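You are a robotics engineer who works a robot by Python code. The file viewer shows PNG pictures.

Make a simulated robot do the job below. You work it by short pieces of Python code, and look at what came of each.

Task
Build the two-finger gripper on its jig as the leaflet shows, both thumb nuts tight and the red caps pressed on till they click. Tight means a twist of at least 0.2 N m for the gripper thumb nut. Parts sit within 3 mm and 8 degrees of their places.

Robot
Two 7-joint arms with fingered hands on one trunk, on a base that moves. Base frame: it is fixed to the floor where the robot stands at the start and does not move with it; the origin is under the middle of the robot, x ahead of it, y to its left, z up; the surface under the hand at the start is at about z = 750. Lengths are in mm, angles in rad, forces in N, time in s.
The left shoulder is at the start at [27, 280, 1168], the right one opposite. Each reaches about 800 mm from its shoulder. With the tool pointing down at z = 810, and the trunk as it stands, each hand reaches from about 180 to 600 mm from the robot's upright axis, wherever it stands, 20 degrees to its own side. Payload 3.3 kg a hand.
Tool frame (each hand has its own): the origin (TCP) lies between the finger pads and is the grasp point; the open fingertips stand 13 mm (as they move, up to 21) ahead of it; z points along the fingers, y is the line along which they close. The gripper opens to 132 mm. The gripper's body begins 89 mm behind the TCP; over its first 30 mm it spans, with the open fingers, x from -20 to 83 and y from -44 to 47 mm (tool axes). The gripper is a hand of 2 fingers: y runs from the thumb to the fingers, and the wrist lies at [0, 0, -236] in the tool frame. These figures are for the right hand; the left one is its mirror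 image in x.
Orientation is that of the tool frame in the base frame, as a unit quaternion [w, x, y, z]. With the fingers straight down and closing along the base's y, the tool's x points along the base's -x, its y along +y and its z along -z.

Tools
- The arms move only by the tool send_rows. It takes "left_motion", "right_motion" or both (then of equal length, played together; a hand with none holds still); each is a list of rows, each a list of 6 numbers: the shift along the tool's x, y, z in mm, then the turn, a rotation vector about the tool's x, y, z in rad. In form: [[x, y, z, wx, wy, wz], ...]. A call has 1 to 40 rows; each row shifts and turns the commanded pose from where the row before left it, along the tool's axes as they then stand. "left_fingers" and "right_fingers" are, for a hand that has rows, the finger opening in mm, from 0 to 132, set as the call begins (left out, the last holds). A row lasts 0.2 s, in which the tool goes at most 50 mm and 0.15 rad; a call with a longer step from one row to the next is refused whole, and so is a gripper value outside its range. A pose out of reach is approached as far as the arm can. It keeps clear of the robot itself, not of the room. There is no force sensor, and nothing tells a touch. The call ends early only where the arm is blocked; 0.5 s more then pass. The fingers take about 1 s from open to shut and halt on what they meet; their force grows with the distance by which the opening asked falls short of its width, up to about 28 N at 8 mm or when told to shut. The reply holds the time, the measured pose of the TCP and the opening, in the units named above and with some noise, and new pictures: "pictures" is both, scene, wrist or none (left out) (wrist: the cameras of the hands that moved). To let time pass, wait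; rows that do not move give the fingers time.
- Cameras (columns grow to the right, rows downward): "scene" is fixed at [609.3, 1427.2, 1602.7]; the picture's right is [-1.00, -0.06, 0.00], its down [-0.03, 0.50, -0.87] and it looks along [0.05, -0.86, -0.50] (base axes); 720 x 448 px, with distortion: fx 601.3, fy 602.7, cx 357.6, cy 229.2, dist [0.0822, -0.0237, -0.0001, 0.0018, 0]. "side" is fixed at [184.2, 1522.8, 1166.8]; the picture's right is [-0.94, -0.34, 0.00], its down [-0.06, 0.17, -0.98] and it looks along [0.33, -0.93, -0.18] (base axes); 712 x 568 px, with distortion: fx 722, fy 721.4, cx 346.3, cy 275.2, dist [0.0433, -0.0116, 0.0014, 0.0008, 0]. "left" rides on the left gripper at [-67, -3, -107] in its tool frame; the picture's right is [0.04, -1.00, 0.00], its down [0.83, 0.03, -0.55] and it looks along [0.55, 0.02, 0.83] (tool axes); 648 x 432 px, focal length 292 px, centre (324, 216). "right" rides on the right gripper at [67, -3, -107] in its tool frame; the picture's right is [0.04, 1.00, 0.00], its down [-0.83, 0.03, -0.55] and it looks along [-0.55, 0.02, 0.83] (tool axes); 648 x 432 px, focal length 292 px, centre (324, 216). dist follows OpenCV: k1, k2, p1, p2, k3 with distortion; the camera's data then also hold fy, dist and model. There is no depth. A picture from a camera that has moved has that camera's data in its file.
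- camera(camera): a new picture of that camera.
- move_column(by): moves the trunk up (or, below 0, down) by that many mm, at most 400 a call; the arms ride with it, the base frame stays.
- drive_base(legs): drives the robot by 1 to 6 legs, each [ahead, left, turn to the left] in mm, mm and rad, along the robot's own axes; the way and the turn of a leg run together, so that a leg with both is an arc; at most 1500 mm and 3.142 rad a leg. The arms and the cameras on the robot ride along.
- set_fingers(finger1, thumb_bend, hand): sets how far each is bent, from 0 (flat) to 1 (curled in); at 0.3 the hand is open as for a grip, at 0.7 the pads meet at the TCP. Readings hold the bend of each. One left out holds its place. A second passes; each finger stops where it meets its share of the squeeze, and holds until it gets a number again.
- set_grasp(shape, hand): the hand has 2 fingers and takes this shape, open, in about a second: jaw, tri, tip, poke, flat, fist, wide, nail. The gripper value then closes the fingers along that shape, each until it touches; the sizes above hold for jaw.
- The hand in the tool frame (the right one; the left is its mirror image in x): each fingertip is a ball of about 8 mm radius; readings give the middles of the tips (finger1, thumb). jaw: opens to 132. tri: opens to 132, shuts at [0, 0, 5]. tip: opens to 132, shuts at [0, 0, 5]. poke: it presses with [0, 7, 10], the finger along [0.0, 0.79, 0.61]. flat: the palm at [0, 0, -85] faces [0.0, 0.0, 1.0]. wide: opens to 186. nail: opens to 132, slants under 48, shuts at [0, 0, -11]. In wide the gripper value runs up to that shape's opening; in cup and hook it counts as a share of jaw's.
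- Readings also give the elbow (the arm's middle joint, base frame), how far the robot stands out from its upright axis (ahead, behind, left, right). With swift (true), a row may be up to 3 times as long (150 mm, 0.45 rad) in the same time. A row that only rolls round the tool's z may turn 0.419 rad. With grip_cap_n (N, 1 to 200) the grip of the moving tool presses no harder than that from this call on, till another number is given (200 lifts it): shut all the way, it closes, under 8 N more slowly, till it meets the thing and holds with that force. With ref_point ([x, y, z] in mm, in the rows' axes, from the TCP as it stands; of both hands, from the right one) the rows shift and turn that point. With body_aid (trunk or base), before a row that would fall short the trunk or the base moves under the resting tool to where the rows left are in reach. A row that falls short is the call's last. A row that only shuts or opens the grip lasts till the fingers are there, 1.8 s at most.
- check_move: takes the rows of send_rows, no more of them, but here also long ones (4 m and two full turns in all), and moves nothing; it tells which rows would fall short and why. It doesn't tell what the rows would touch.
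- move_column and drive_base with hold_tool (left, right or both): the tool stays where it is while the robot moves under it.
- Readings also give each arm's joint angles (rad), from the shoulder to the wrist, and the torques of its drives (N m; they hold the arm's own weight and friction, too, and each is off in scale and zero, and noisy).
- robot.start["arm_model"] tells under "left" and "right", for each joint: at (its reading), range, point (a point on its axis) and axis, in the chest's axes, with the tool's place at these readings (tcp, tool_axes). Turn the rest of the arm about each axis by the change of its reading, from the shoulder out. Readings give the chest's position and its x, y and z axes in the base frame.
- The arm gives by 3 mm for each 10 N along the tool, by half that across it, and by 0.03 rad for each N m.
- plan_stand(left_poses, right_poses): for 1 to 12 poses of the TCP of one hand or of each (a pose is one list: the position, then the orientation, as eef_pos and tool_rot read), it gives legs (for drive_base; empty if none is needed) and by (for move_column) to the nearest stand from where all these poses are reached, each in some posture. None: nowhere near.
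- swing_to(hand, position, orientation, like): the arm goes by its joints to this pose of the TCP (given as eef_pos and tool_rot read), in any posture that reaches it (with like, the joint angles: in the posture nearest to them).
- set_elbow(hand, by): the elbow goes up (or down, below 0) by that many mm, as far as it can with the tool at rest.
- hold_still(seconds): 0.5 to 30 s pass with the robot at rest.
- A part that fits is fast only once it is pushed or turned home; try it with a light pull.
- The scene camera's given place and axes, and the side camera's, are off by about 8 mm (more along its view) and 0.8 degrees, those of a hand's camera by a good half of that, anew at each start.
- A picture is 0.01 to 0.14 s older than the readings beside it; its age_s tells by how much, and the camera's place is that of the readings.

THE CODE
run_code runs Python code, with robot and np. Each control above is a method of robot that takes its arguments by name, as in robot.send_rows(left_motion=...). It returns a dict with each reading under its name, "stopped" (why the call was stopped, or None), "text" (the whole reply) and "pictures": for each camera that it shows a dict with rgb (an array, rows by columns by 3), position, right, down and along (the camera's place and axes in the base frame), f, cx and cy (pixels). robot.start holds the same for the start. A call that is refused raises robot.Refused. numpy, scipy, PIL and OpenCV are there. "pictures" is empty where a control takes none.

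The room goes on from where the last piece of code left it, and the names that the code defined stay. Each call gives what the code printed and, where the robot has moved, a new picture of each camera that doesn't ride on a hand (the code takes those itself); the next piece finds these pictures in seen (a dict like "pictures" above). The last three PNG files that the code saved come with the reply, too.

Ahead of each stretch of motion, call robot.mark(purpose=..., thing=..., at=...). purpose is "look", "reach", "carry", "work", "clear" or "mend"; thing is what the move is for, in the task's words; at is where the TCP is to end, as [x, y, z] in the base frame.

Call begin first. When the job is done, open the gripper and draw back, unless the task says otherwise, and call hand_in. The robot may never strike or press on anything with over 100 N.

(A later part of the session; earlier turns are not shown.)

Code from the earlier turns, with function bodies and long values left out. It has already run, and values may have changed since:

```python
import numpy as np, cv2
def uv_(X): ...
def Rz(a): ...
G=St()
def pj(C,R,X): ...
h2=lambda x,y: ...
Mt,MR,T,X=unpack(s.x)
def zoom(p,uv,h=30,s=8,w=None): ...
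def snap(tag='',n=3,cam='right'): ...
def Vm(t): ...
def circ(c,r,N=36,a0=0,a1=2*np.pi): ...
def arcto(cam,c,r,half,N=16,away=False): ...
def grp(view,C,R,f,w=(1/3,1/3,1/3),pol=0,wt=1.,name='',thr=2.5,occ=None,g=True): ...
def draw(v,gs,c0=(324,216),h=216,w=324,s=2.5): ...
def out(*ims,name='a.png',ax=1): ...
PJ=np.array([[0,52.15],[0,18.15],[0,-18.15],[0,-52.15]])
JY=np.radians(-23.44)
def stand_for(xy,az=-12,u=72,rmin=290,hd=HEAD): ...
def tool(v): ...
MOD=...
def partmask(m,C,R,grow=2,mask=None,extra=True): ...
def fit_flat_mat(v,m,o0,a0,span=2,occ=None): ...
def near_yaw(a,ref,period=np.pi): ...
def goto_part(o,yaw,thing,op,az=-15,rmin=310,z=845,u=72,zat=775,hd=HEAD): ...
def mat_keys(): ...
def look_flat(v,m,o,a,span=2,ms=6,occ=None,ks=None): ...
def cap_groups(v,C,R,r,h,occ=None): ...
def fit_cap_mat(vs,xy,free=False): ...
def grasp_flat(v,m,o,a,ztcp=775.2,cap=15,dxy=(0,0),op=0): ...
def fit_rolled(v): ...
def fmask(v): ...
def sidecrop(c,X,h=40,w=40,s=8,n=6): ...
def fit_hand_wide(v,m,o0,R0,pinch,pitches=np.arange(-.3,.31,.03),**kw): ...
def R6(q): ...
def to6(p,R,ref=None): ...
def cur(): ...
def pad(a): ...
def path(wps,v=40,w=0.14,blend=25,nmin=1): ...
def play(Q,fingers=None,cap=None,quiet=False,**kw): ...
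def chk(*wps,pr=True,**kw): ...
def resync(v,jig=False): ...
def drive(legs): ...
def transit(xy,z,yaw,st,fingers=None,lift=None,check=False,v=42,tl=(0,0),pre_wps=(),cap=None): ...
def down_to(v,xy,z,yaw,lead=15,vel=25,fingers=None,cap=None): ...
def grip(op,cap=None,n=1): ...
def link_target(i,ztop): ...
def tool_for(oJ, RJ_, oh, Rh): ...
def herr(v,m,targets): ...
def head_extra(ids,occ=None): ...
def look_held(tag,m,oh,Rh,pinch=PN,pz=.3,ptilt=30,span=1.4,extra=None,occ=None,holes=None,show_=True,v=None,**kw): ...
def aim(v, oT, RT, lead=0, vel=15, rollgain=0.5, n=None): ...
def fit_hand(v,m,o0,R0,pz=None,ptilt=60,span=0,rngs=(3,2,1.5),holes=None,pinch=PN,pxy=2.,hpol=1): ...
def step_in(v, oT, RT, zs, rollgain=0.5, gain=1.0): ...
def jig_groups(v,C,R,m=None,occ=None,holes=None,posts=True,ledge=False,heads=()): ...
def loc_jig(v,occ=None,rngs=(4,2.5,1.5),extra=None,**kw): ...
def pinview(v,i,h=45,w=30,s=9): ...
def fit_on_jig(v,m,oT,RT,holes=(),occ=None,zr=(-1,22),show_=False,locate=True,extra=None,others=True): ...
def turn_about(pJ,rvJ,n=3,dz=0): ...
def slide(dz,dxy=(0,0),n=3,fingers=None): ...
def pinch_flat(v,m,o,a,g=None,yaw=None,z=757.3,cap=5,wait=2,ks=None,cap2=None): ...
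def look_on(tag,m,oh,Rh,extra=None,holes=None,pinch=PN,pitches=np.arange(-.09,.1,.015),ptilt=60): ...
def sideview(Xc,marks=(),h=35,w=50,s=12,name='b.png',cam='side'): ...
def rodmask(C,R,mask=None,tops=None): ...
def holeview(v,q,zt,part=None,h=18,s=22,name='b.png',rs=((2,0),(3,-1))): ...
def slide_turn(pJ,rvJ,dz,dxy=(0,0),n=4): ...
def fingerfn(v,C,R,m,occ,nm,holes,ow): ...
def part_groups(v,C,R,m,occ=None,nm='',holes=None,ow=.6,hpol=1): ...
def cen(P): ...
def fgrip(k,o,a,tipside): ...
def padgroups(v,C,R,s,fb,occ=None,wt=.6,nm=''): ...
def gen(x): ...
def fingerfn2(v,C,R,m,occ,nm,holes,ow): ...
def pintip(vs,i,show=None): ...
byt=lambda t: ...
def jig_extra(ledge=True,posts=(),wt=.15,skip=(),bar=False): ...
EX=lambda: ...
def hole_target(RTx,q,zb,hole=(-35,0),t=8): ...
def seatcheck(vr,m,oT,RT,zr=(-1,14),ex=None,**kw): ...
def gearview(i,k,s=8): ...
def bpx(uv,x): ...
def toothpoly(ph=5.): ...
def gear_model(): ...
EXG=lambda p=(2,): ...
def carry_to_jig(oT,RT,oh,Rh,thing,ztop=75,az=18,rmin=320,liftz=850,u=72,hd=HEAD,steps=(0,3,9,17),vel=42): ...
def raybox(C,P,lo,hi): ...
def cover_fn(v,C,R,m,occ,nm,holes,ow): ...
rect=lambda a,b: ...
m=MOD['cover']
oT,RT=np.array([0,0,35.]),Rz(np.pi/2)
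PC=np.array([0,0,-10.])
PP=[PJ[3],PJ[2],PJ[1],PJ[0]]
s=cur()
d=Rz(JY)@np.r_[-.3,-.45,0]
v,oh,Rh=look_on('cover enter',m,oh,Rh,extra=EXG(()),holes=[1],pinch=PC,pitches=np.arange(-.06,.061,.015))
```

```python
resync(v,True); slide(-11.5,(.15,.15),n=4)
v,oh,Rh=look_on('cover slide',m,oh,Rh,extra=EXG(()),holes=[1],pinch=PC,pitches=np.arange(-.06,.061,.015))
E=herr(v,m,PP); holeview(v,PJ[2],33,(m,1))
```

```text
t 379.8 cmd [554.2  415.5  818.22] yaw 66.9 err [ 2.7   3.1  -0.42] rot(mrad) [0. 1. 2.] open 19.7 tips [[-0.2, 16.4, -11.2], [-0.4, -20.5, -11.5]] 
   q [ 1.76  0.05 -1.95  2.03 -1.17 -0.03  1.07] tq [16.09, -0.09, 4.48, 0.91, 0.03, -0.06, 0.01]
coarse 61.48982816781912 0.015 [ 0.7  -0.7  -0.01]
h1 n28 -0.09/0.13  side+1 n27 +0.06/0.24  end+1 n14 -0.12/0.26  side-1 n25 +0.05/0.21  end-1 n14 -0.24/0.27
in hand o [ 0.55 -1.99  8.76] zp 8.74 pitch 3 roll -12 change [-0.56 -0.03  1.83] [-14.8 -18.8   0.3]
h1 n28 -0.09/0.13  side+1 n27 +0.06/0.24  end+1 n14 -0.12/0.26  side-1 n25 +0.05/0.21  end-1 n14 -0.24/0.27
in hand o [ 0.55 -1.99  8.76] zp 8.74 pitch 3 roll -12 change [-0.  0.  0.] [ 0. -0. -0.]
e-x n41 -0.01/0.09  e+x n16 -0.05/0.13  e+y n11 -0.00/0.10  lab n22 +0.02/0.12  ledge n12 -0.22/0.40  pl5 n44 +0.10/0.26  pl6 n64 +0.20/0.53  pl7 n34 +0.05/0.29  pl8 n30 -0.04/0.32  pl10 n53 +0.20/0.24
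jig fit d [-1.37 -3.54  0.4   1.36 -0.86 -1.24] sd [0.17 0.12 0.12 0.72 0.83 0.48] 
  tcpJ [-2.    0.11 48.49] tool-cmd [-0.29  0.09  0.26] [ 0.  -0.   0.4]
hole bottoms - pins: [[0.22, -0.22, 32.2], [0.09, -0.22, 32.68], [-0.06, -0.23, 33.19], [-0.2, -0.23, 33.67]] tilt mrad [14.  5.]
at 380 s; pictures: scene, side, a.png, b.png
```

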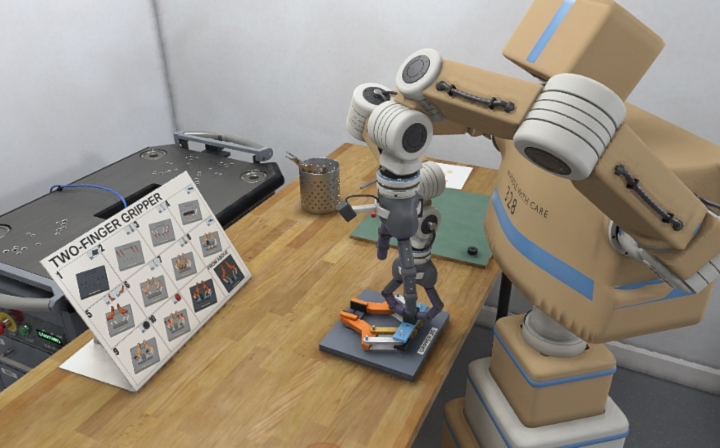

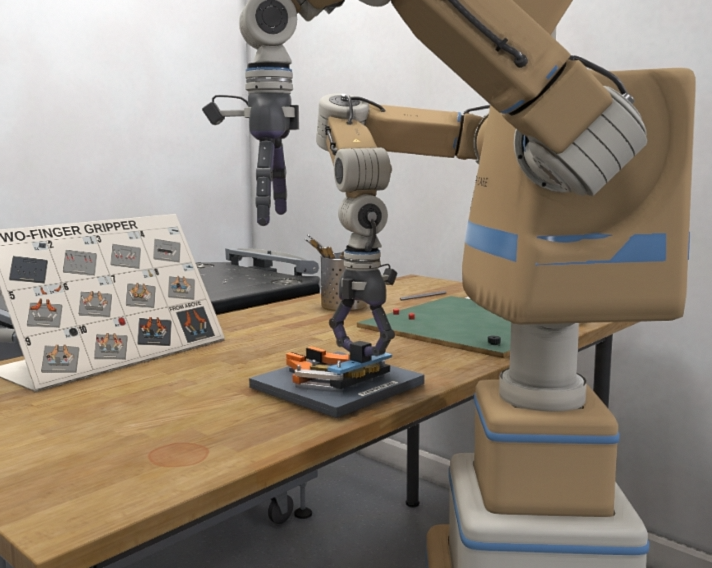

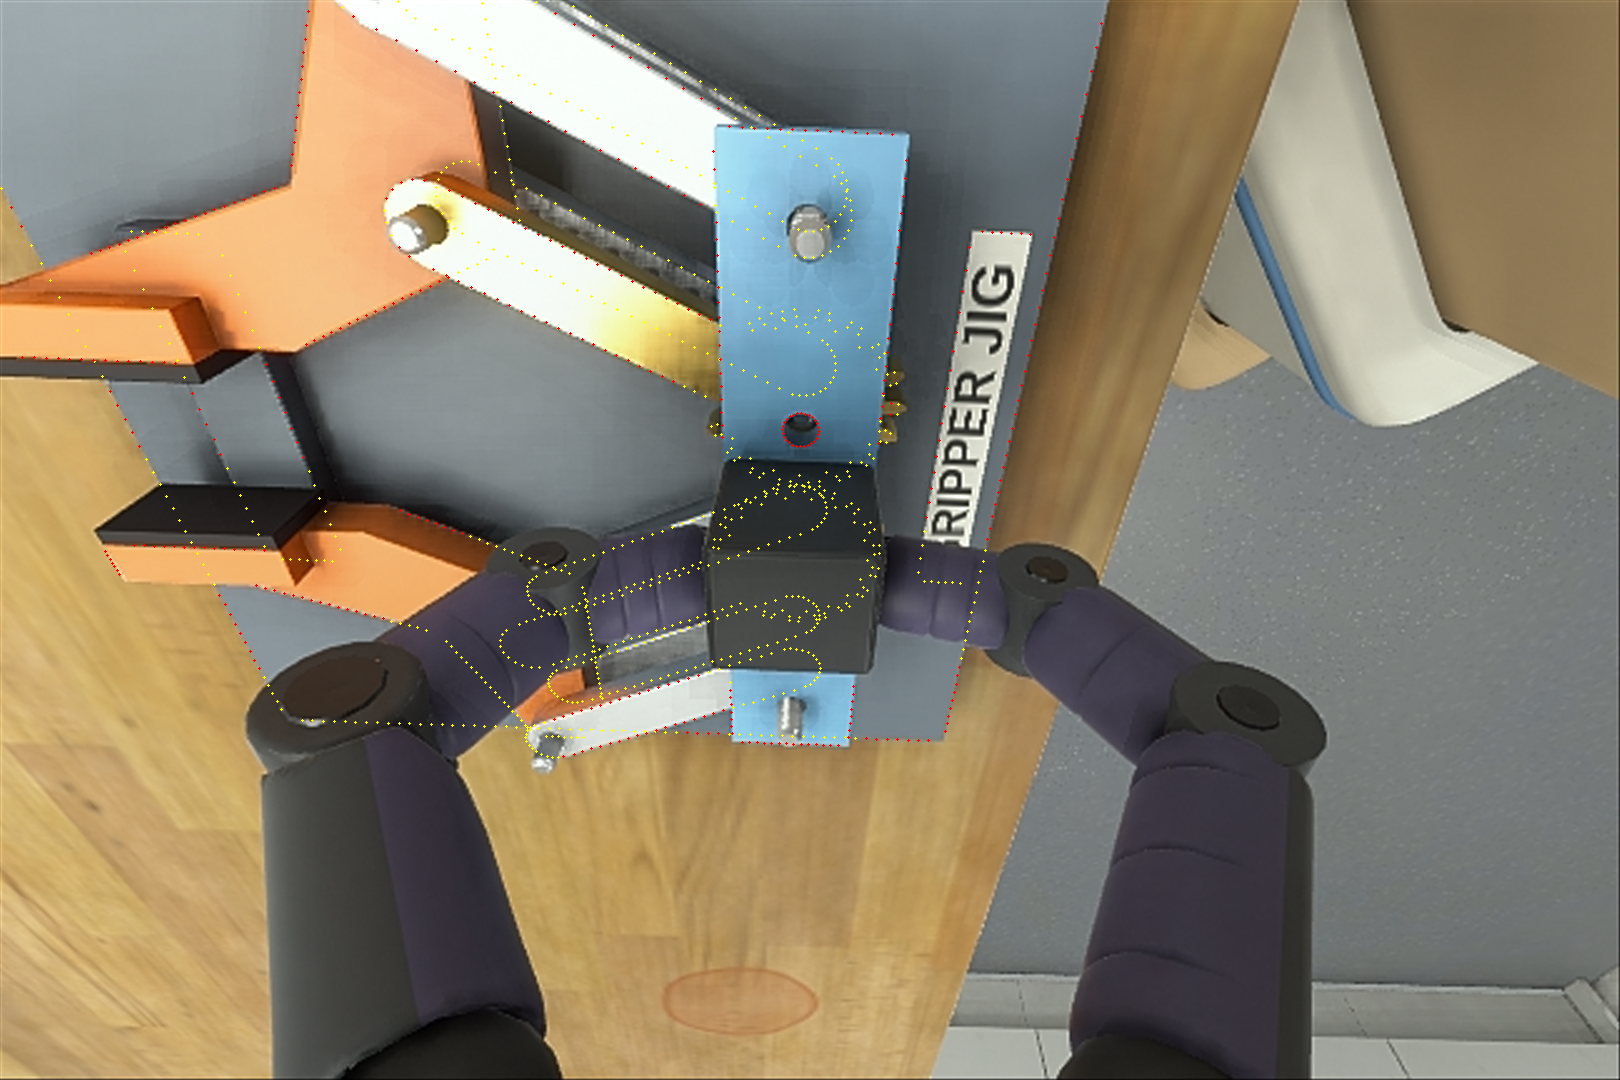

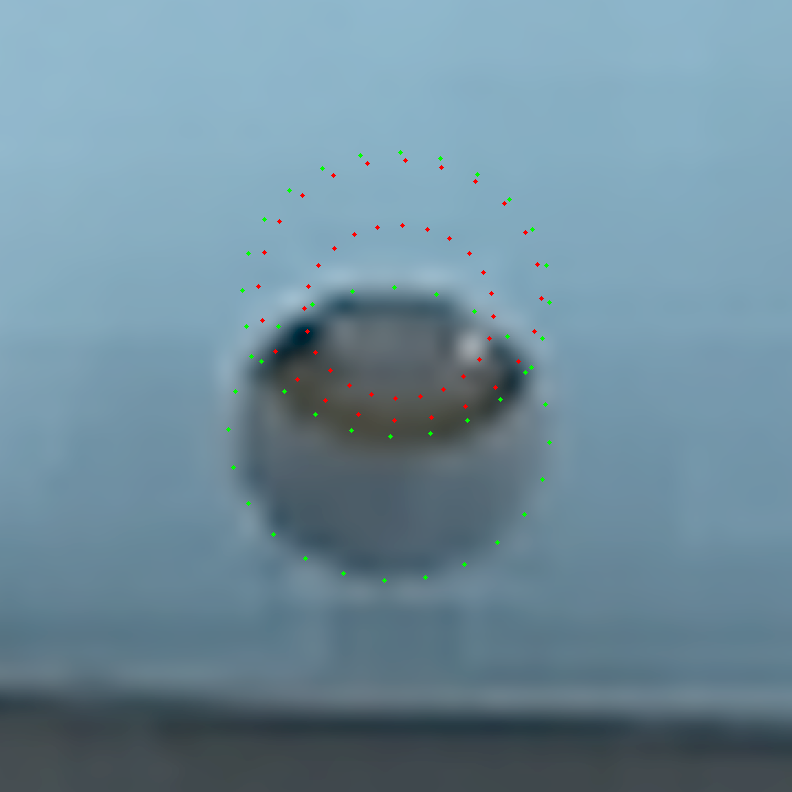

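```python
resync(v,True); slide(-5.5,(0,.1),n=3)
robot.mark(purpose='clear',thing='cover',at=(G.p+[0,0,40]).tolist())
grip(36,5)
vr=snap('cover released'); res=seatcheck(vr,m,oT,RT,ex=EXG(()),zr=(-3,6))
```

```text
t 380.9 cmd [553.95 415.68 812.99] yaw 66.9 err [1.65 1.72 2.51] rot(mrad) [ 0.  1. -1.] open 20.2 tips [[0.6, 16.5, -11.7], [0.5, -20.4, -12.5]] 
   q [ 1.76  0.04 -1.95  2.02 -1.17 -0.04  1.06] tq [11.97, -0.57, 3.08, 0.59, 0.43, -0.1, -0.05]
t 382.2 cmd [553.95 415.68 812.99] yaw 66.9 err [ 2.15  2.22 -1.99] rot(mrad) [-3.  2.  1.] open 34.8 tips [[-0.1, 25.7, -11.3], [0.5, -27.0, -10.7]] 
   q [ 1.75  0.04 -1.96  2.01 -1.17 -0.04  1.06] tq [15.57, -0.48, 4.02, 0.49, 0.02, -0.01, 0.04]
e-x n41 -0.02/0.09  e+x n11 -0.05/0.18  e+y n8 +0.09/0.14  lab n22 +0.11/0.32  ledge n12 -0.14/0.55  pl1 n14 -0.29/0.05  pl5 n38 +0.11/0.30  pl6 n61 +0.13/0.69  pl7 n44 +0.09/0.19  pl8 n29 -0.02/0.36  pl9 n18 -0.92/0.10  pl10 n52 +0.18/0.38
jig fit d [-1.1  -3.25  0.93  3.29 -0.66 -1.18] sd [0.17 0.12 0.12 0.8  0.84 0.48] 
  tcpJ [-1.98  0.33 42.64] tool-cmd [ 0.06  0.1  -0.34] [ 0.4  0.3 -0.1]
side+1 n28 +0.08/0.26  end+1 n11 -0.09/0.14  side-1 n25 -0.00/0.23  end-1 n14 -0.02/0.27
on jig: dz -0.92 pitch -0 roll -0 mrad; holes dz [np.float64(-0.94), np.float64(-0.93), np.float64(-0.91), np.float64(-0.9)] sd [0.17 0.26 1.28]
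at 382 s; pictures: scene, side, a.png
```

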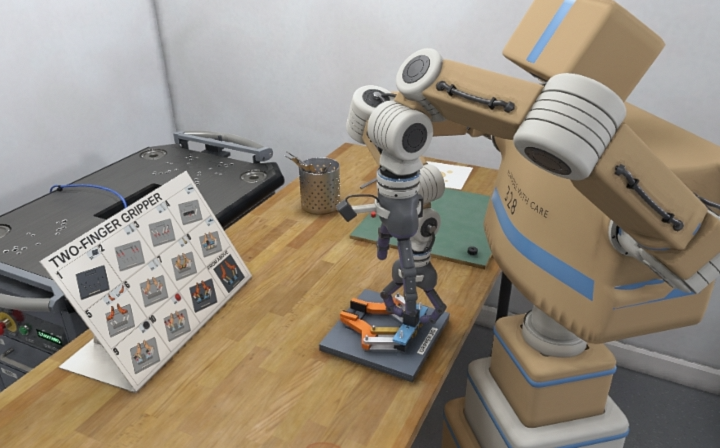

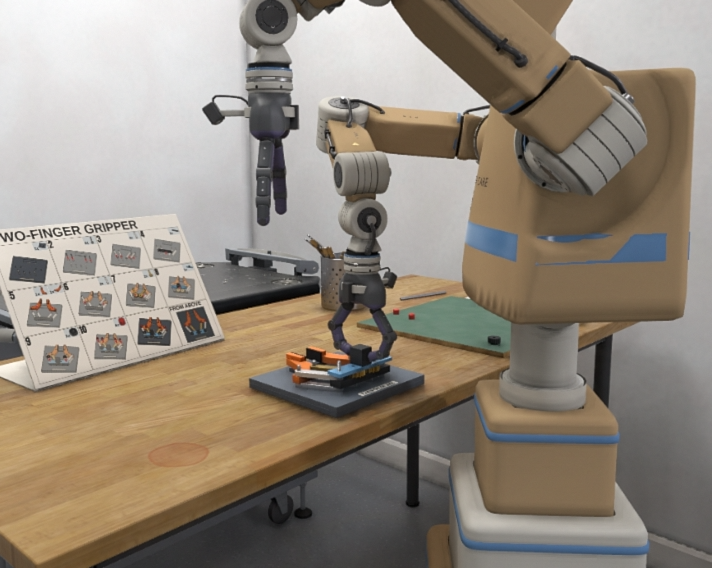

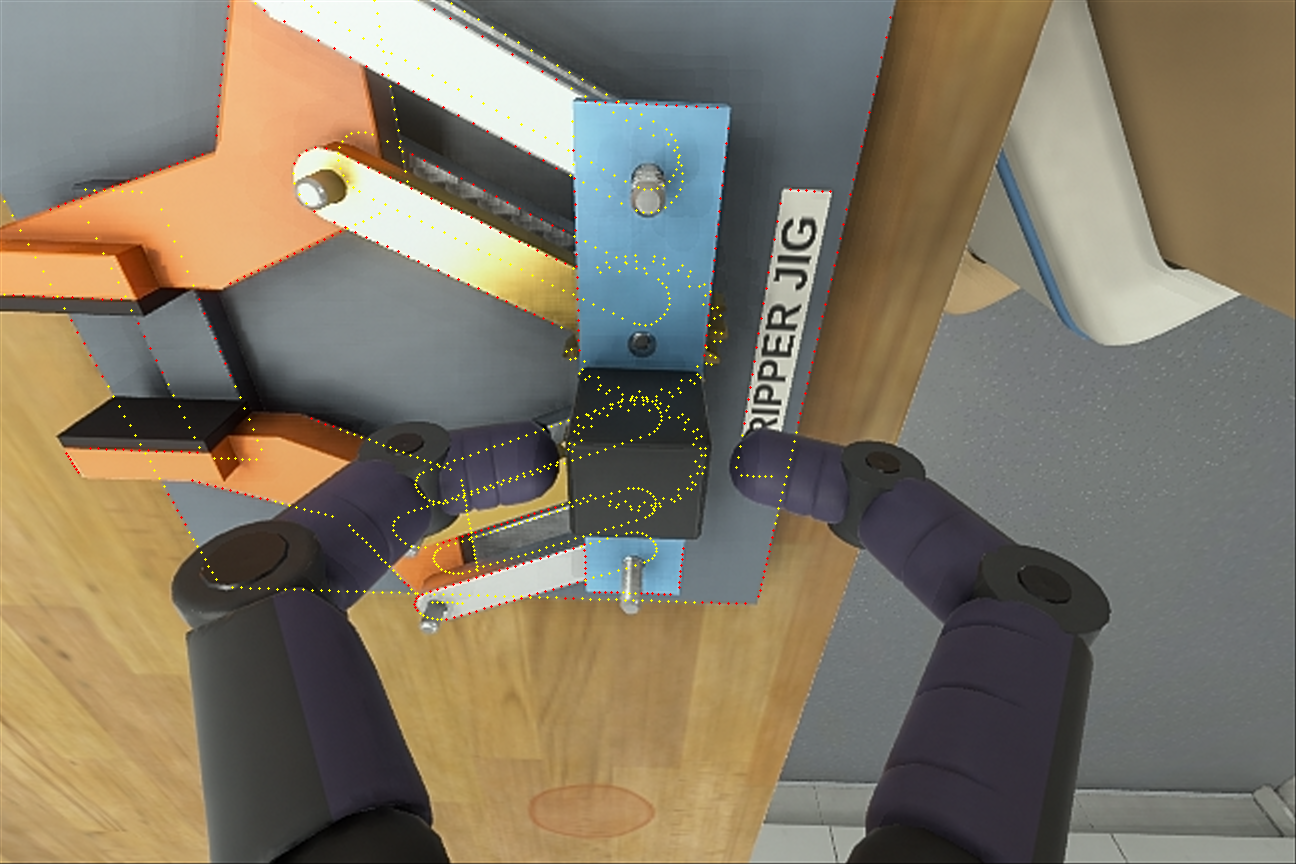

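```python
m['t']=6.; oT=np.array([0,0,34.1]); G.placed.append((m,oT,RT)); resync(vr,True)
for w in G.views[:62]: print(w['id'],w['tag'],w['opening'],w['tips'].tolist(),end=' | ')
wn=byt('G2 low'); out(zoom(wn,h2(132,320),55,8),zoom(byt('above G1'),h2(822,346),55,8),name='b.png')
```

```text
0 start 132.0 [[-0.1, 74.4, 4.7], [0.0, -74.7, 5.1]] | 1 in1 98.6 [[0.6, 58.1, 4.5], [0.1, -59.3, 4.7]] | 2 in2 59.9 [[-0.4, 37.5, 5.3], [-0.3, -39.4, 4.0]] | 3 in3 21.9 [[0.0, 20.0, 4.1], [0.8, -20.5, 5.0]] | 4 pinC at 21.9 [[0.0, 20.0, 4.1], [0.8, -20.5, 5.0]] | 5 pinC gripped 0.7 [[0.7, 9.4, 5.1], [0.2, -9.6, 5.5]] | 6 pinC lifted 0.8 [[0.7, 9.4, 5.1], [0.2, -9.6, 5.5]] | 7 jig1 0.8 [[0.7, 9.4, 5.1], [0.2, -9.6, 5.5]] | 8 H1 hover 0.3 [[0.2, 10.1, 5.6], [0.2, -9.6, 5.5]] | 9 H1 low 0.2 [[0.2, 10.1, 5.6], [0.2, -9.6, 5.5]] | 10 H1 enter 0.2 [[0.2, 10.1, 5.6], [0.2, -9.6, 5.5]] | 11 H1 home 0.2 [[0.2, 10.1, 5.6], [-0.5, -8.7, 4.6]] | 12 H1 released 17.2 [[0.2, 16.6, 5.0], [-0.3, -16.5, 4.2]] | 13 pinA hover 21.5 [[0.1, 18.7, 5.5], [-0.4, -18.8, 4.4]] | 14 pinA at 21.5 [[0.1, 18.7, 5.5], [-0.4, -18.8, 4.4]] | 15 pinA gripped 2.5 [[-0.7, 10.2, 4.6], [-0.4, -8.3, 5.8]] | 16 H2 high 2.0 [[-0.7, 10.2, 4.6], [-0.4, -8.3, 5.8]] | 17 H2 low 2.0 [[-0.7, 10.2, 4.6], [-0.4, -8.3, 5.8]] | 18 H2 enter 2.0 [[-0.7, 10.2, 4.6], [-0.4, -8.3, 5.8]] | 19 H2 released 17.1 [[-0.6, 16.3, 4.8], [-0.1, -17.3, 4.2]] | 20 pinB hover 22.6 [[0.8, 19.0, 4.7], [-0.7, -19.8, 5.0]] | 21 pinB at 22.6 [[0.8, 19.0, 4.7], [-0.7, -19.8, 5.0]] | 22 pinB at2 22.6 [[0.8, 19.0, 4.7], [-0.7, -19.8, 5.0]] | 23 pinB gripped 4.7 [[-0.1, 9.7, 5.3], [-0.1, -7.9, 4.2]] | 24 H3 high 3.9 [[0.5, 9.7, 4.0], [-0.1, -7.9, 4.2]] | 25 H3 low 3.9 [[0.5, 9.7, 4.0], [-0.1, -7.9, 4.2]] | 26 H3 low2 3.9 [[0.5, 9.7, 4.0], [-0.1, -7.9, 4.2]] |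 27 H3 enter 3.9 [[0.5, 9.7, 4.0], [-0.1, -7.9, 4.2]] | 28 H3 released 15.8 [[-0.1, 15.4, 4.6], [-0.1, -16.9, 5.3]] | 29 pinD hover 20.7 [[0.4, 19.1, 6.2], [0.1, -19.3, 5.2]] | 30 pinD at 20.7 [[0.4, 19.1, 6.2], [0.1, -19.3, 5.2]] | 31 pinD at2 20.7 [[0.4, 19.1, 6.2], [0.1, -19.3, 5.2]] | 32 pinD gripped 4.3 [[-0.5, 8.4, 3.6], [-0.4, -10.1, 3.5]] | 33 H4 high 3.6 [[0.6, 7.6, 4.8], [-0.4, -10.1, 3.5]] | 34 H4 low 3.6 [[0.6, 7.6, 4.8], [-0.4, -10.1, 3.5]] | 35 H4 low2 3.6 [[0.6, 7.6, 4.8], [-0.4, -10.1, 3.5]] | 36 H4 enter 3.6 [[0.6, 7.6, 4.8], [-0.4, -10.1, 3.5]] | 37 H4 released 15.4 [[-0.2, 14.7, 4.5], [-0.3, -16.7, 5.0]] | 38 L1 hover 25.5 [[0.7, 21.3, 5.5], [0.0, -21.1, 5.2]] | 39 L1 at 27.4 [[-0.4, 19.1, 4.3], [0.0, -21.1, 5.2]] | 40 L1 again 25.1 [[0.5, 20.8, 6.4], [0.0, -21.1, 5.2]] | 41 L1 again2 25.1 [[0.5, 20.8, 6.4], [0.0, -21.1, 5.2]] | 42 L1 at 20.6 [[-0.6, 19.0, 6.4], [-0.5, -18.3, 4.1]] | 43 gripped 7.8 [[0.1, 16.7, 5.7], [0.1, -11.1, 5.3]] | 44 L1 lifted 6.8 [[1.4, 8.0, 3.0], [0.1, -6.9, 3.2]] | 45 L1 down 25.2 [[-0.9, 20.0, 6.0], [-0.3, -20.1, 4.4]] | 46 L1 nail 122.8 [[-0.1, 73.3, 5.8], [0.0, -73.5, 5.3]] | 47 L1 nail24 44.8 [[-0.3, 24.3, -11.8], [0.2, -30.3, -10.6]] | 48 L1 nail at 23.9 [[-0.8, 19.4, -10.6], [-0.2, -20.0, -12.0]] | 49 L1 nail touch 23.9 [[-0.8, 19.4, -10.6], [-0.2, -20.0, -12.0]] | 50 L1 nail touch2 23.7 [[-0.8, 19.4, -10.6], [-0.2, -20.0, -12.0]] | 51 gripped 14.9 [[-0.3, 14.6, -10.9], [-0.5, -15.7, -10.8]] | 52 L1 lifted 8.8 [[-0.5, 9.8, -11.0], [-0.3, -15.8, -11.4]] | 53 L1 lifted2 8.8 [[-0.5, 9.8, -11.0], [0.4, -15.8, -11.5]] | 54 L1 high 7.8 [[0.0, 9.8, -10.4], [-0.5, -16.4, -11.7]] | 55 L1 low 7.8 [[0.0, 9.8, -10.4], [-0.5, -16.4, -11.7]] | 56 L1 in 7.8 [[0.0, 9.8, -10.4], [-0.5, -16.4, -11.7]] | 57 L1 in2 7.8 [[0.0, 9.8, -10.4],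 [-0.5, -16.4, -11.7]] | 58 L1 down 8.9 [[-0.8, 9.4, -10.7], [-0.5, -16.4, -11.7]] | 59 L1 released 22.5 [[-0.3, 19.6, -11.8], [-0.3, -20.0, -11.7]] | 60 L1 levelled 10.2 [[-0.2, 12.4, -10.0], [-0.1, -14.8, -11.7]] | 61 L1 released2 21.3 [[-0.4, 17.7, -11.6], [-0.6, -20.3, -11.7]] |
at 382 s; pictures: b.png
```

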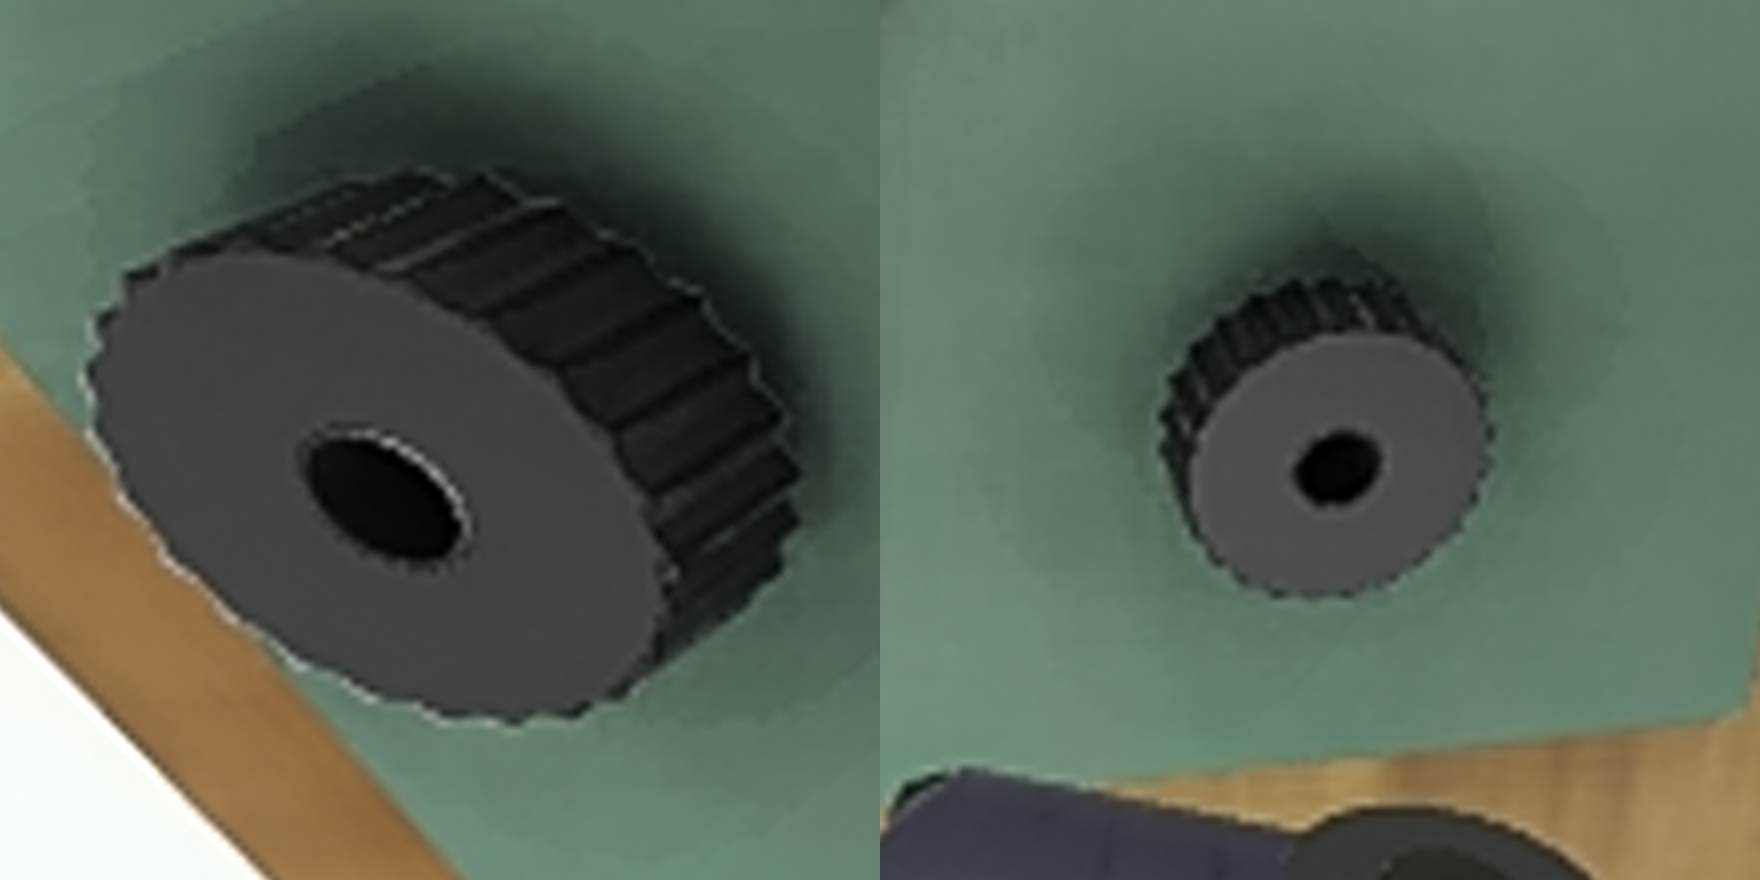

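```python
out(zoom(G.views[13],(324,216),216,2,324),name='a.png')
```

```text
at 382 s; pictures: a.png
```

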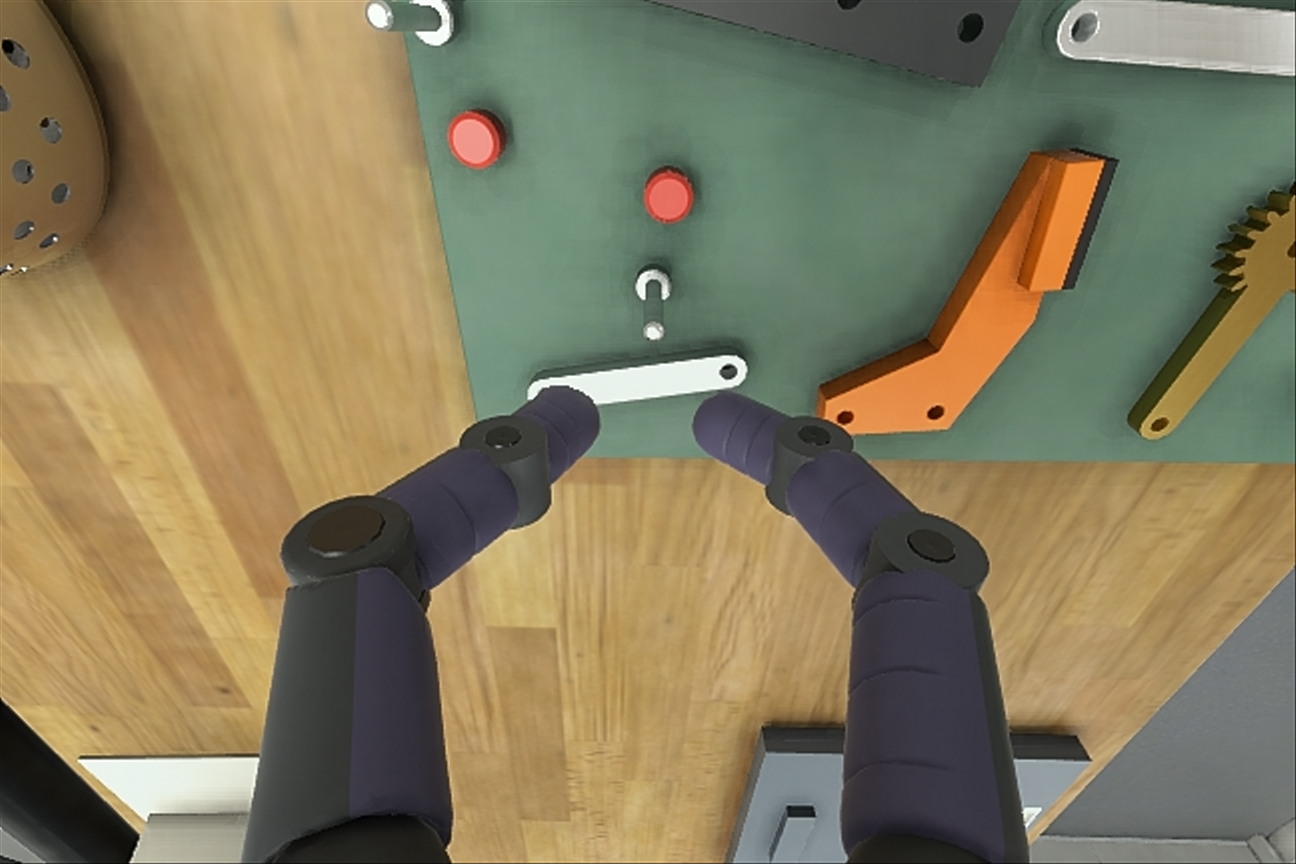

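```python
for x in (9,10,11):
    print('jaw',x,[bpx(h2(*p),x)[0].round(1).tolist() for p in [(501,436),(813,435),(346,528),(931,545)]])
    print('nail',x,[bpx(h2(*p),x)[0].round(1).tolist() for p in [(433,444),(852,458),(265,551),(1016,571)]])
# knuckle cap radius and far end, from the picture
print([bpx(h2(*p),10)[0].round(1).tolist() for p in [(460,440),(547,436),(775,432),(854,438)]])
print([bpx(h2(*p),-10)[0].round(1).tolist() for p in [(520,527),(552,495),(800,517),(766,487)]])
print(robot.start.keys()); print({k:v_ for k,v_ in G.last.items() if k not in('pictures','text')})
```

```text
jaw 9 [[9.0, -29.2, -14.4], [9.0, 33.9, -10.9], [9.0, -48.3, -41.3], [9.0, 45.9, -41.9]]
nail 9 [[9.0, -41.6, -17.8], [9.0, 39.8, -18.5], [9.0, -58.2, -46.7], [9.0, 57.1, -47.1]]
jaw 10 [[10.0, -28.8, -15.9], [10.0, 33.4, -12.4], [10.0, -47.6, -42.3], [10.0, 45.2, -42.9]]
nail 10 [[10.0, -41.0, -19.2], [10.0, 39.1, -19.9], [10.0, -57.4, -47.6], [10.0, 56.2, -48.0]]
jaw 11 [[11.0, -28.4, -17.3], [11.0, 32.8, -13.9], [11.0, -46.9, -43.4], [11.0, 44.4, -43.9]]
nail 11 [[11.0, -40.4, -20.6], [11.0, 38.5, -21.3], [11.0, -56.5, -48.6], [11.0, 55.3, -49.0]]
[[10.0, -36.3, -17.6], [10.0, -19.9, -15.4], [10.0, 25.8, -11.7], [10.0, 41.6, -13.0]]
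[[-10.0, -26.1, -20.2], [-10.0, -20.8, -9.7], [-10.0, 33.8, -14.8], [-10.0, 28.1, -4.8]]
dict_keys(['stopped', 'text', 'time_s', 'left_eef_pos', 'left_tool_rot', 'left_opening', 'left_shape', 'left_bend', 'left_fingertips', 'left_joint angles', 'left_joint torques', 'left_elbow', 'right_eef_pos', 'right_tool_rot', 'right_opening', 'right_shape', 'right_bend', 'right_fingertips', 'right_joint angles', 'right_joint torques', 'right_elbow', 'trunk travel left (down, up)', 'robot x, y, heading', 'stands out', 'chest position', 'chest axes', 'pictures', 'arm_model'])
{'stopped': None, 'time_s': 382.2, 'left_eef_pos': [596.8, 657.0, 1080.8], 'left_tool_rot': [-0.001, -0.145, 0.989, 0.0], 'left_opening': 132.0, 'left_shape': 'jaw', 'left_bend': [0.3, 0.3], 'left_fingertips': [[-0.7, 74.3, 5.4], [-1.2, -75.2, 5.5]], 'left_joint angles': [2.372, 0.124, -1.897, 1.466, -1.463, 0.773, -1.887], 'left_joint torques': [10.99, 2.0, 3.58, -2.8, 0.11, -0.09, -0.03], 'left_elbow': [411.6, 766.6, 1360.6], 'right_eef_pos': [556.1, 417.9, 811.0], 'right_tool_rot': [0.005, -0.552, 0.834, 0.0], 'right_opening': 34.8, 'right_shape': 'nail', 'right_bend': [0.64, 0.47], 'right_fingertips': [[-0.1, 25.7, -11.3], [0.5, -27.0, -10.7]], 'right_joint angles': [1.747, 0.045, -1.958, 2.014, -1.168, -0.044, 1.056], 'right_joint torques': [15.57, -0.48, 4.02, 0.49, 0.02, -0.01, 0.04], 'right_elbow': [638.6, 257.0, 1196.0], "right joints allow a turn about the tool's z of": [1.92, -4.189], 'trunk travel left (down, up)': [-450.0, 311.0], 'robot x, y, heading': [260.0, 419.7, 0.293], 'stands out': [482.0, 297.0, 355.0, 343.0], 'chest position': [272.1, 424.5, 1167.0], 'chest axes': [[0.9573, 0.2868, -0.0371], [-0.287, 0.9579, -0.0002], [0.0355, 0.0108, 0.9993]]}
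at 382 s; pictures: none, as the robot has not moved
```

```python
NUT=dict(r=11.9,h=14.8,rh=3.25)
def nut_fn(v,C,R,m,occ,nm,holes,ow):
    r,h=NUT['r'],NUT['h']; gs=[]; gray=(1/3,1/3,1/3); z0=np.zeros(3)
    if holes is None or len(holes): gs.append(grp(v,C,R,circ((0,0,0),NUT['rh'],28),gray,1,1.,nm+'hole',occ=occ,thr=1.5))
    b=np.arccos(min(1,r/np.linalg.norm(C[:2])))
    gs.append(grp(v,C,R,arcto(C,z0,r,b-.15,30),gray,-1,.4,nm+'near',occ=occ,thr=1.))
    gs.append(grp(v,C,R,arcto(C,z0,r,np.pi-b-.15,36,away=True),None,0,.4,nm+'far',occ=occ,thr=3,g=False))
    if m.get('foot',True): gs.append(grp(v,C,R,arcto(C,np.array([0,0,-h]),r,b-.3,24),None,0,.3,nm+'foot',occ=occ,thr=3,g=False))
    return gs
MOD['nut']=dict(t=15,holes=[(0,0)],poly=circ((0,0,0),12.2,24)[0][:,:2],fn=nut_fn)
m=MOD['nut']; ims=[]
for tag,k in (('G2 low','N2'),('above G2','N2'),('above G1','N1'),('G1 lifted','N1'),('L3 low','N1')):
    w=byt(tag); 
    try:
        o_,a_,gs=fit_flat_mat(w,m,np.array(X[k]),0.,1.4); print(tag,o_,X[k]); ims.append(draw(w,gs,pj(w['C'],w['Rw'],o_-[0,0,5]),45,45,6))
    except Exception as e: print(tag,e)
out(*ims[:3])
o=np.array(X['N1'])
for u,hd in ((72,.305),(45,.305),(25,.305),(25,.2)):
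    st,r_,az_=stand_for(o,az=-10,rmin=300,u=u,hd=hd); print(u,st,r_,az_,uv_(st[:2]))
print(robot.camera(camera='side').keys())
```

```text
hole n28 +0.24/0.30  near n29 +1.12/0.17  far n32 +0.42/0.35  foot n23 +0.65/0.89
G2 low [ 473.65 -303.46  776.3 ] [ 473.55 -303.35  776.3 ]
hole n28 +0.39/0.35  near n30 +0.70/0.27  far n34 +0.71/0.36  foot n16 -0.05/1.63
above G2 [ 473.64 -303.24  776.3 ] [ 473.55 -303.35  776.3 ]
hole n28 +0.57/0.41  near n30 +0.92/0.21  far n36 +0.69/0.40  foot n20 -0.98/0.32
above G1 [385.5   74.15 776.3 ] [385.75  73.85 776.3 ]
hole n9 -0.09/0.22  near n14 +0.16/0.44  far n14 +0.52/0.35  foot n9 -0.15/1.92
G1 lifted [386.09  74.72 776.3 ] [385.75  73.85 776.3 ]

L3 low [384.35  72.45 776.3 ] [385.75  73.85 776.3 ]
72 [113.18  80.78   0.3 ] 300 39.67626513328257 [ 72.   118.97]
45 [90.69 96.82  0.3 ] 300 34.3988855895193 [ 45.  124.8]
25 [ 74.72 110.28   0.3 ] 300 30.407610978664326 [ 25.   130.84]
25 [ 85.99 136.46   0.2 ] 300 32.02485244336961 [ 25.   159.34]
dict_keys(['stopped', 'text', 'taken', 'pictures'])
at 382 s; pictures: a.png
```

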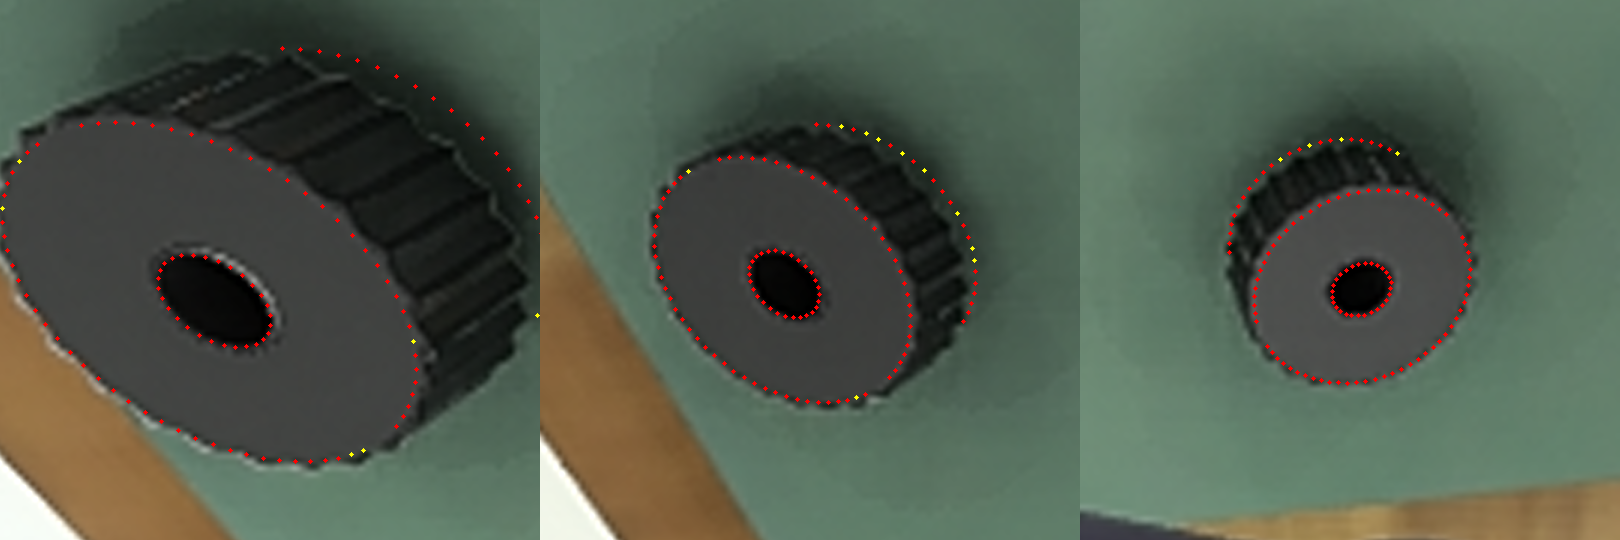

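```python
L=[]
for k in ('N1','N2'):
    for w in G.views:
        P=np.array(X[k])-[0,0,7]; d=(P-w['C'])@w['Rw']
        if d[2]>20:
            uv=pj(w['C'],w['Rw'],P)
            if 25<uv[0]<623 and 25<uv[1]<412 and not fmask(w)[int(uv[1]),int(uv[0])]:
                dd=w['C']-P; L.append((round(np.degrees(np.arctan2(dd[2],np.linalg.norm(dd[:2])))),round(d[2]),k,w['id'],w['tag'],'C0' in w))
L.sort(); print(L[:30])
def rect_view(w,P,half=22,s=10):
    z=P-w['C']; D=np.linalg.norm(z); z/=D; x=np.cross(z,[0,0,1.]); x/=np.linalg.norm(x); y=np.cross(z,x)
    a_,b_=np.meshgrid(np.arange(-half,half,1/s),np.arange(-half,half,1/s)); W=P+a_[...,None]*x+b_[...,None]*y
    uv=pj(w['C'],w['Rw'],W).astype(np.float32); im=cv2.remap(w['rgb'],uv[...,0],uv[...,1],cv2.INTER_CUBIC); return (255*(im/255.)**.6).astype(np.uint8)
sel=[l for l in L if l[1]<260][:8]; print(sel)
ims=[rect_view(G.views[l[3]],np.array(X[l[2]])-[0,0,7],20,10) for l in sel]
out(np.concatenate(ims[:4],1),np.concatenate(ims[4:8],1),ax=0)
```

```text
[(19, 340, 'N1', 54, 'L1 high', True), (22, 299, 'N1', 40, 'L1 again', True), (22, 299, 'N1', 41, 'L1 again2', True), (23, 214, 'N1', 132, 'gripped', False), (23, 290, 'N1', 47, 'L1 nail24', True), (24, 218, 'N1', 131, 'L6 set down', False), (24, 276, 'N1', 130, 'L6 lifted', False), (24, 296, 'N1', 46, 'L1 nail', True), (24, 310, 'N1', 53, 'L1 lifted2', False), (28, 337, 'N1', 108, 'above F2', True), (28, 345, 'N1', 38, 'L1 hover', True), (29, 334, 'N1', 91, 'above bar', True), (31, 325, 'N1', 127, 'above L6', True), (31, 340, 'N1', 158, 'above cover', True), (33, 167, 'N1', 64, 'gripped', True), (35, 158, 'N2', 74, 'gripped', True), (35, 253, 'N2', 116, 'above L3', True), (36, 176, 'N1', 63, 'L2 low', True), (38, 169, 'N2', 73, 'L5 low', True), (40, 109, 'N2', 152, 'G2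 gripped', False), (40, 338, 'N1', 2, 'in2', False), (45, 119, 'N2', 151, 'G2 low', True), (46, 127, 'N2', 153, 'G2 lifted', False), (50, 186, 'N1', 100, 'above F1', True), (51, 235, 'N2', 72, 'above L5', True), (57, 179, 'N2', 150, 'above G2', True), (57, 281, 'N2', 1, 'in1', False), (60, 202, 'N1', 140, 'above G1', True), (61, 388, 'N1', 0, 'start', False), (61, 429, 'N2', 0, 'start', False)]
[(23, 214, 'N1', 132, 'gripped', False), (24, 218, 'N1', 131, 'L6 set down', False), (33, 167, 'N1', 64, 'gripped', True), (35, 158, 'N2', 74, 'gripped', True), (35, 253, 'N2', 116, 'above L3', True), (36, 176, 'N1', 63, 'L2 low', True), (38, 169, 'N2', 73, 'L5 low', True), (40, 109, 'N2', 152, 'G2 gripped', False)]
at 382 s; pictures: a.png
```

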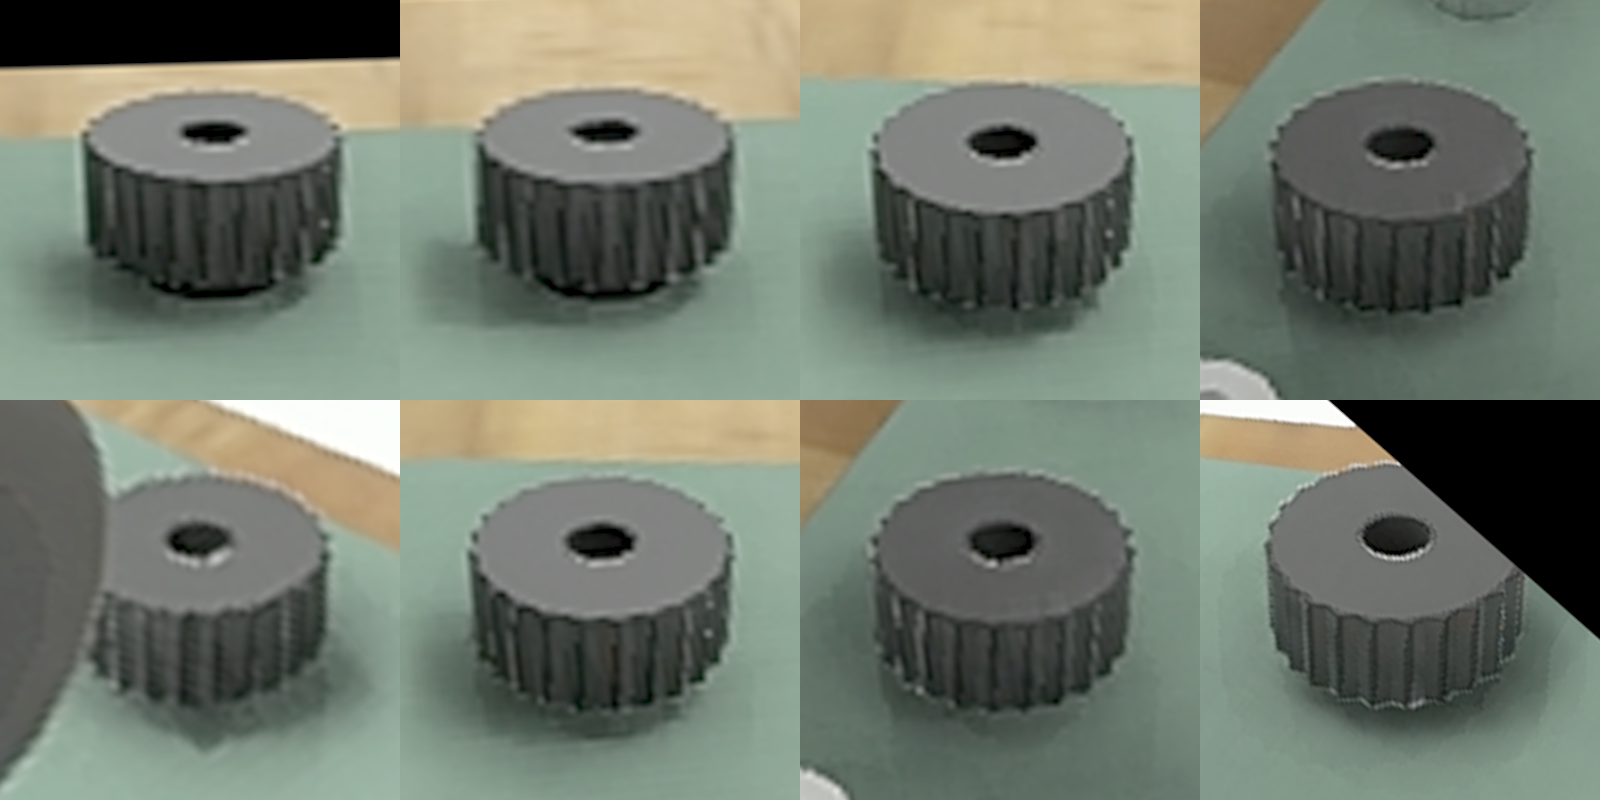

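```python
NUT.update(r=12.35,h=12.,rh=3.45); m['poly']=circ((0,0,0),13,24)[0][:,:2]; m['t']=15
YA,YB=np.radians(119.6),np.radians(13.6)
o=np.array([385.6,74.1,776.3])
s=cur(); st,r_,az_=stand_for(o,az=-10,rmin=300,u=25)
robot.mark(purpose='reach',thing='thumb nut',at=[o[0],o[1],759.3])
r=transit(o,848,YA,st,lift=858,pre_wps=[s+[0,0,26,0,0,0]],fingers=37)
def look_nut_mat(v,o,span=6):
    o,a_,gs=fit_flat_mat(v,MOD['nut'],o,0.,span); tp,tR=tool(v); print('nut',o,'in tool',tR.T@(o-tp),'tcp',tp)
    out(draw(v,gs,s=1.5),name='a.png'); out(draw(v,gs,pj(v['C'],v['Rw'],o-[0,0,5]),50,60,8),name='b.png'); return o
if r: v=snap('above N1'); o=look_nut_mat(v,o)
```

```text
base [ 72.9 111.2   0.3] None
t 387.0 cmd [383.6   73.69 848.  ] yaw 119.4 err [ 3.2   6.61 -1.5 ] rot(mrad) [-4.  5.  1.] open 34.8 tips [[-0.1, 25.7, -11.3], [0.5, -27.0, -10.7]] 
   q [ 1.89  0.18 -1.97  2.13 -1.14  0.06  0.13] tq [16.06, -0.28, 4.65, 0.11, -0.05, -0.12, 0.06]
hole n28 +0.17/0.16  near n30 -0.07/0.14  far n34 +0.20/0.31  foot n24 +0.00/0.47
nut [386.15  73.62 776.3 ] in tool [ 5.35  3.31 70.47] tcp [386.71  80.23 846.73]
at 387 s; pictures: scene, side, a.png, b.png
```

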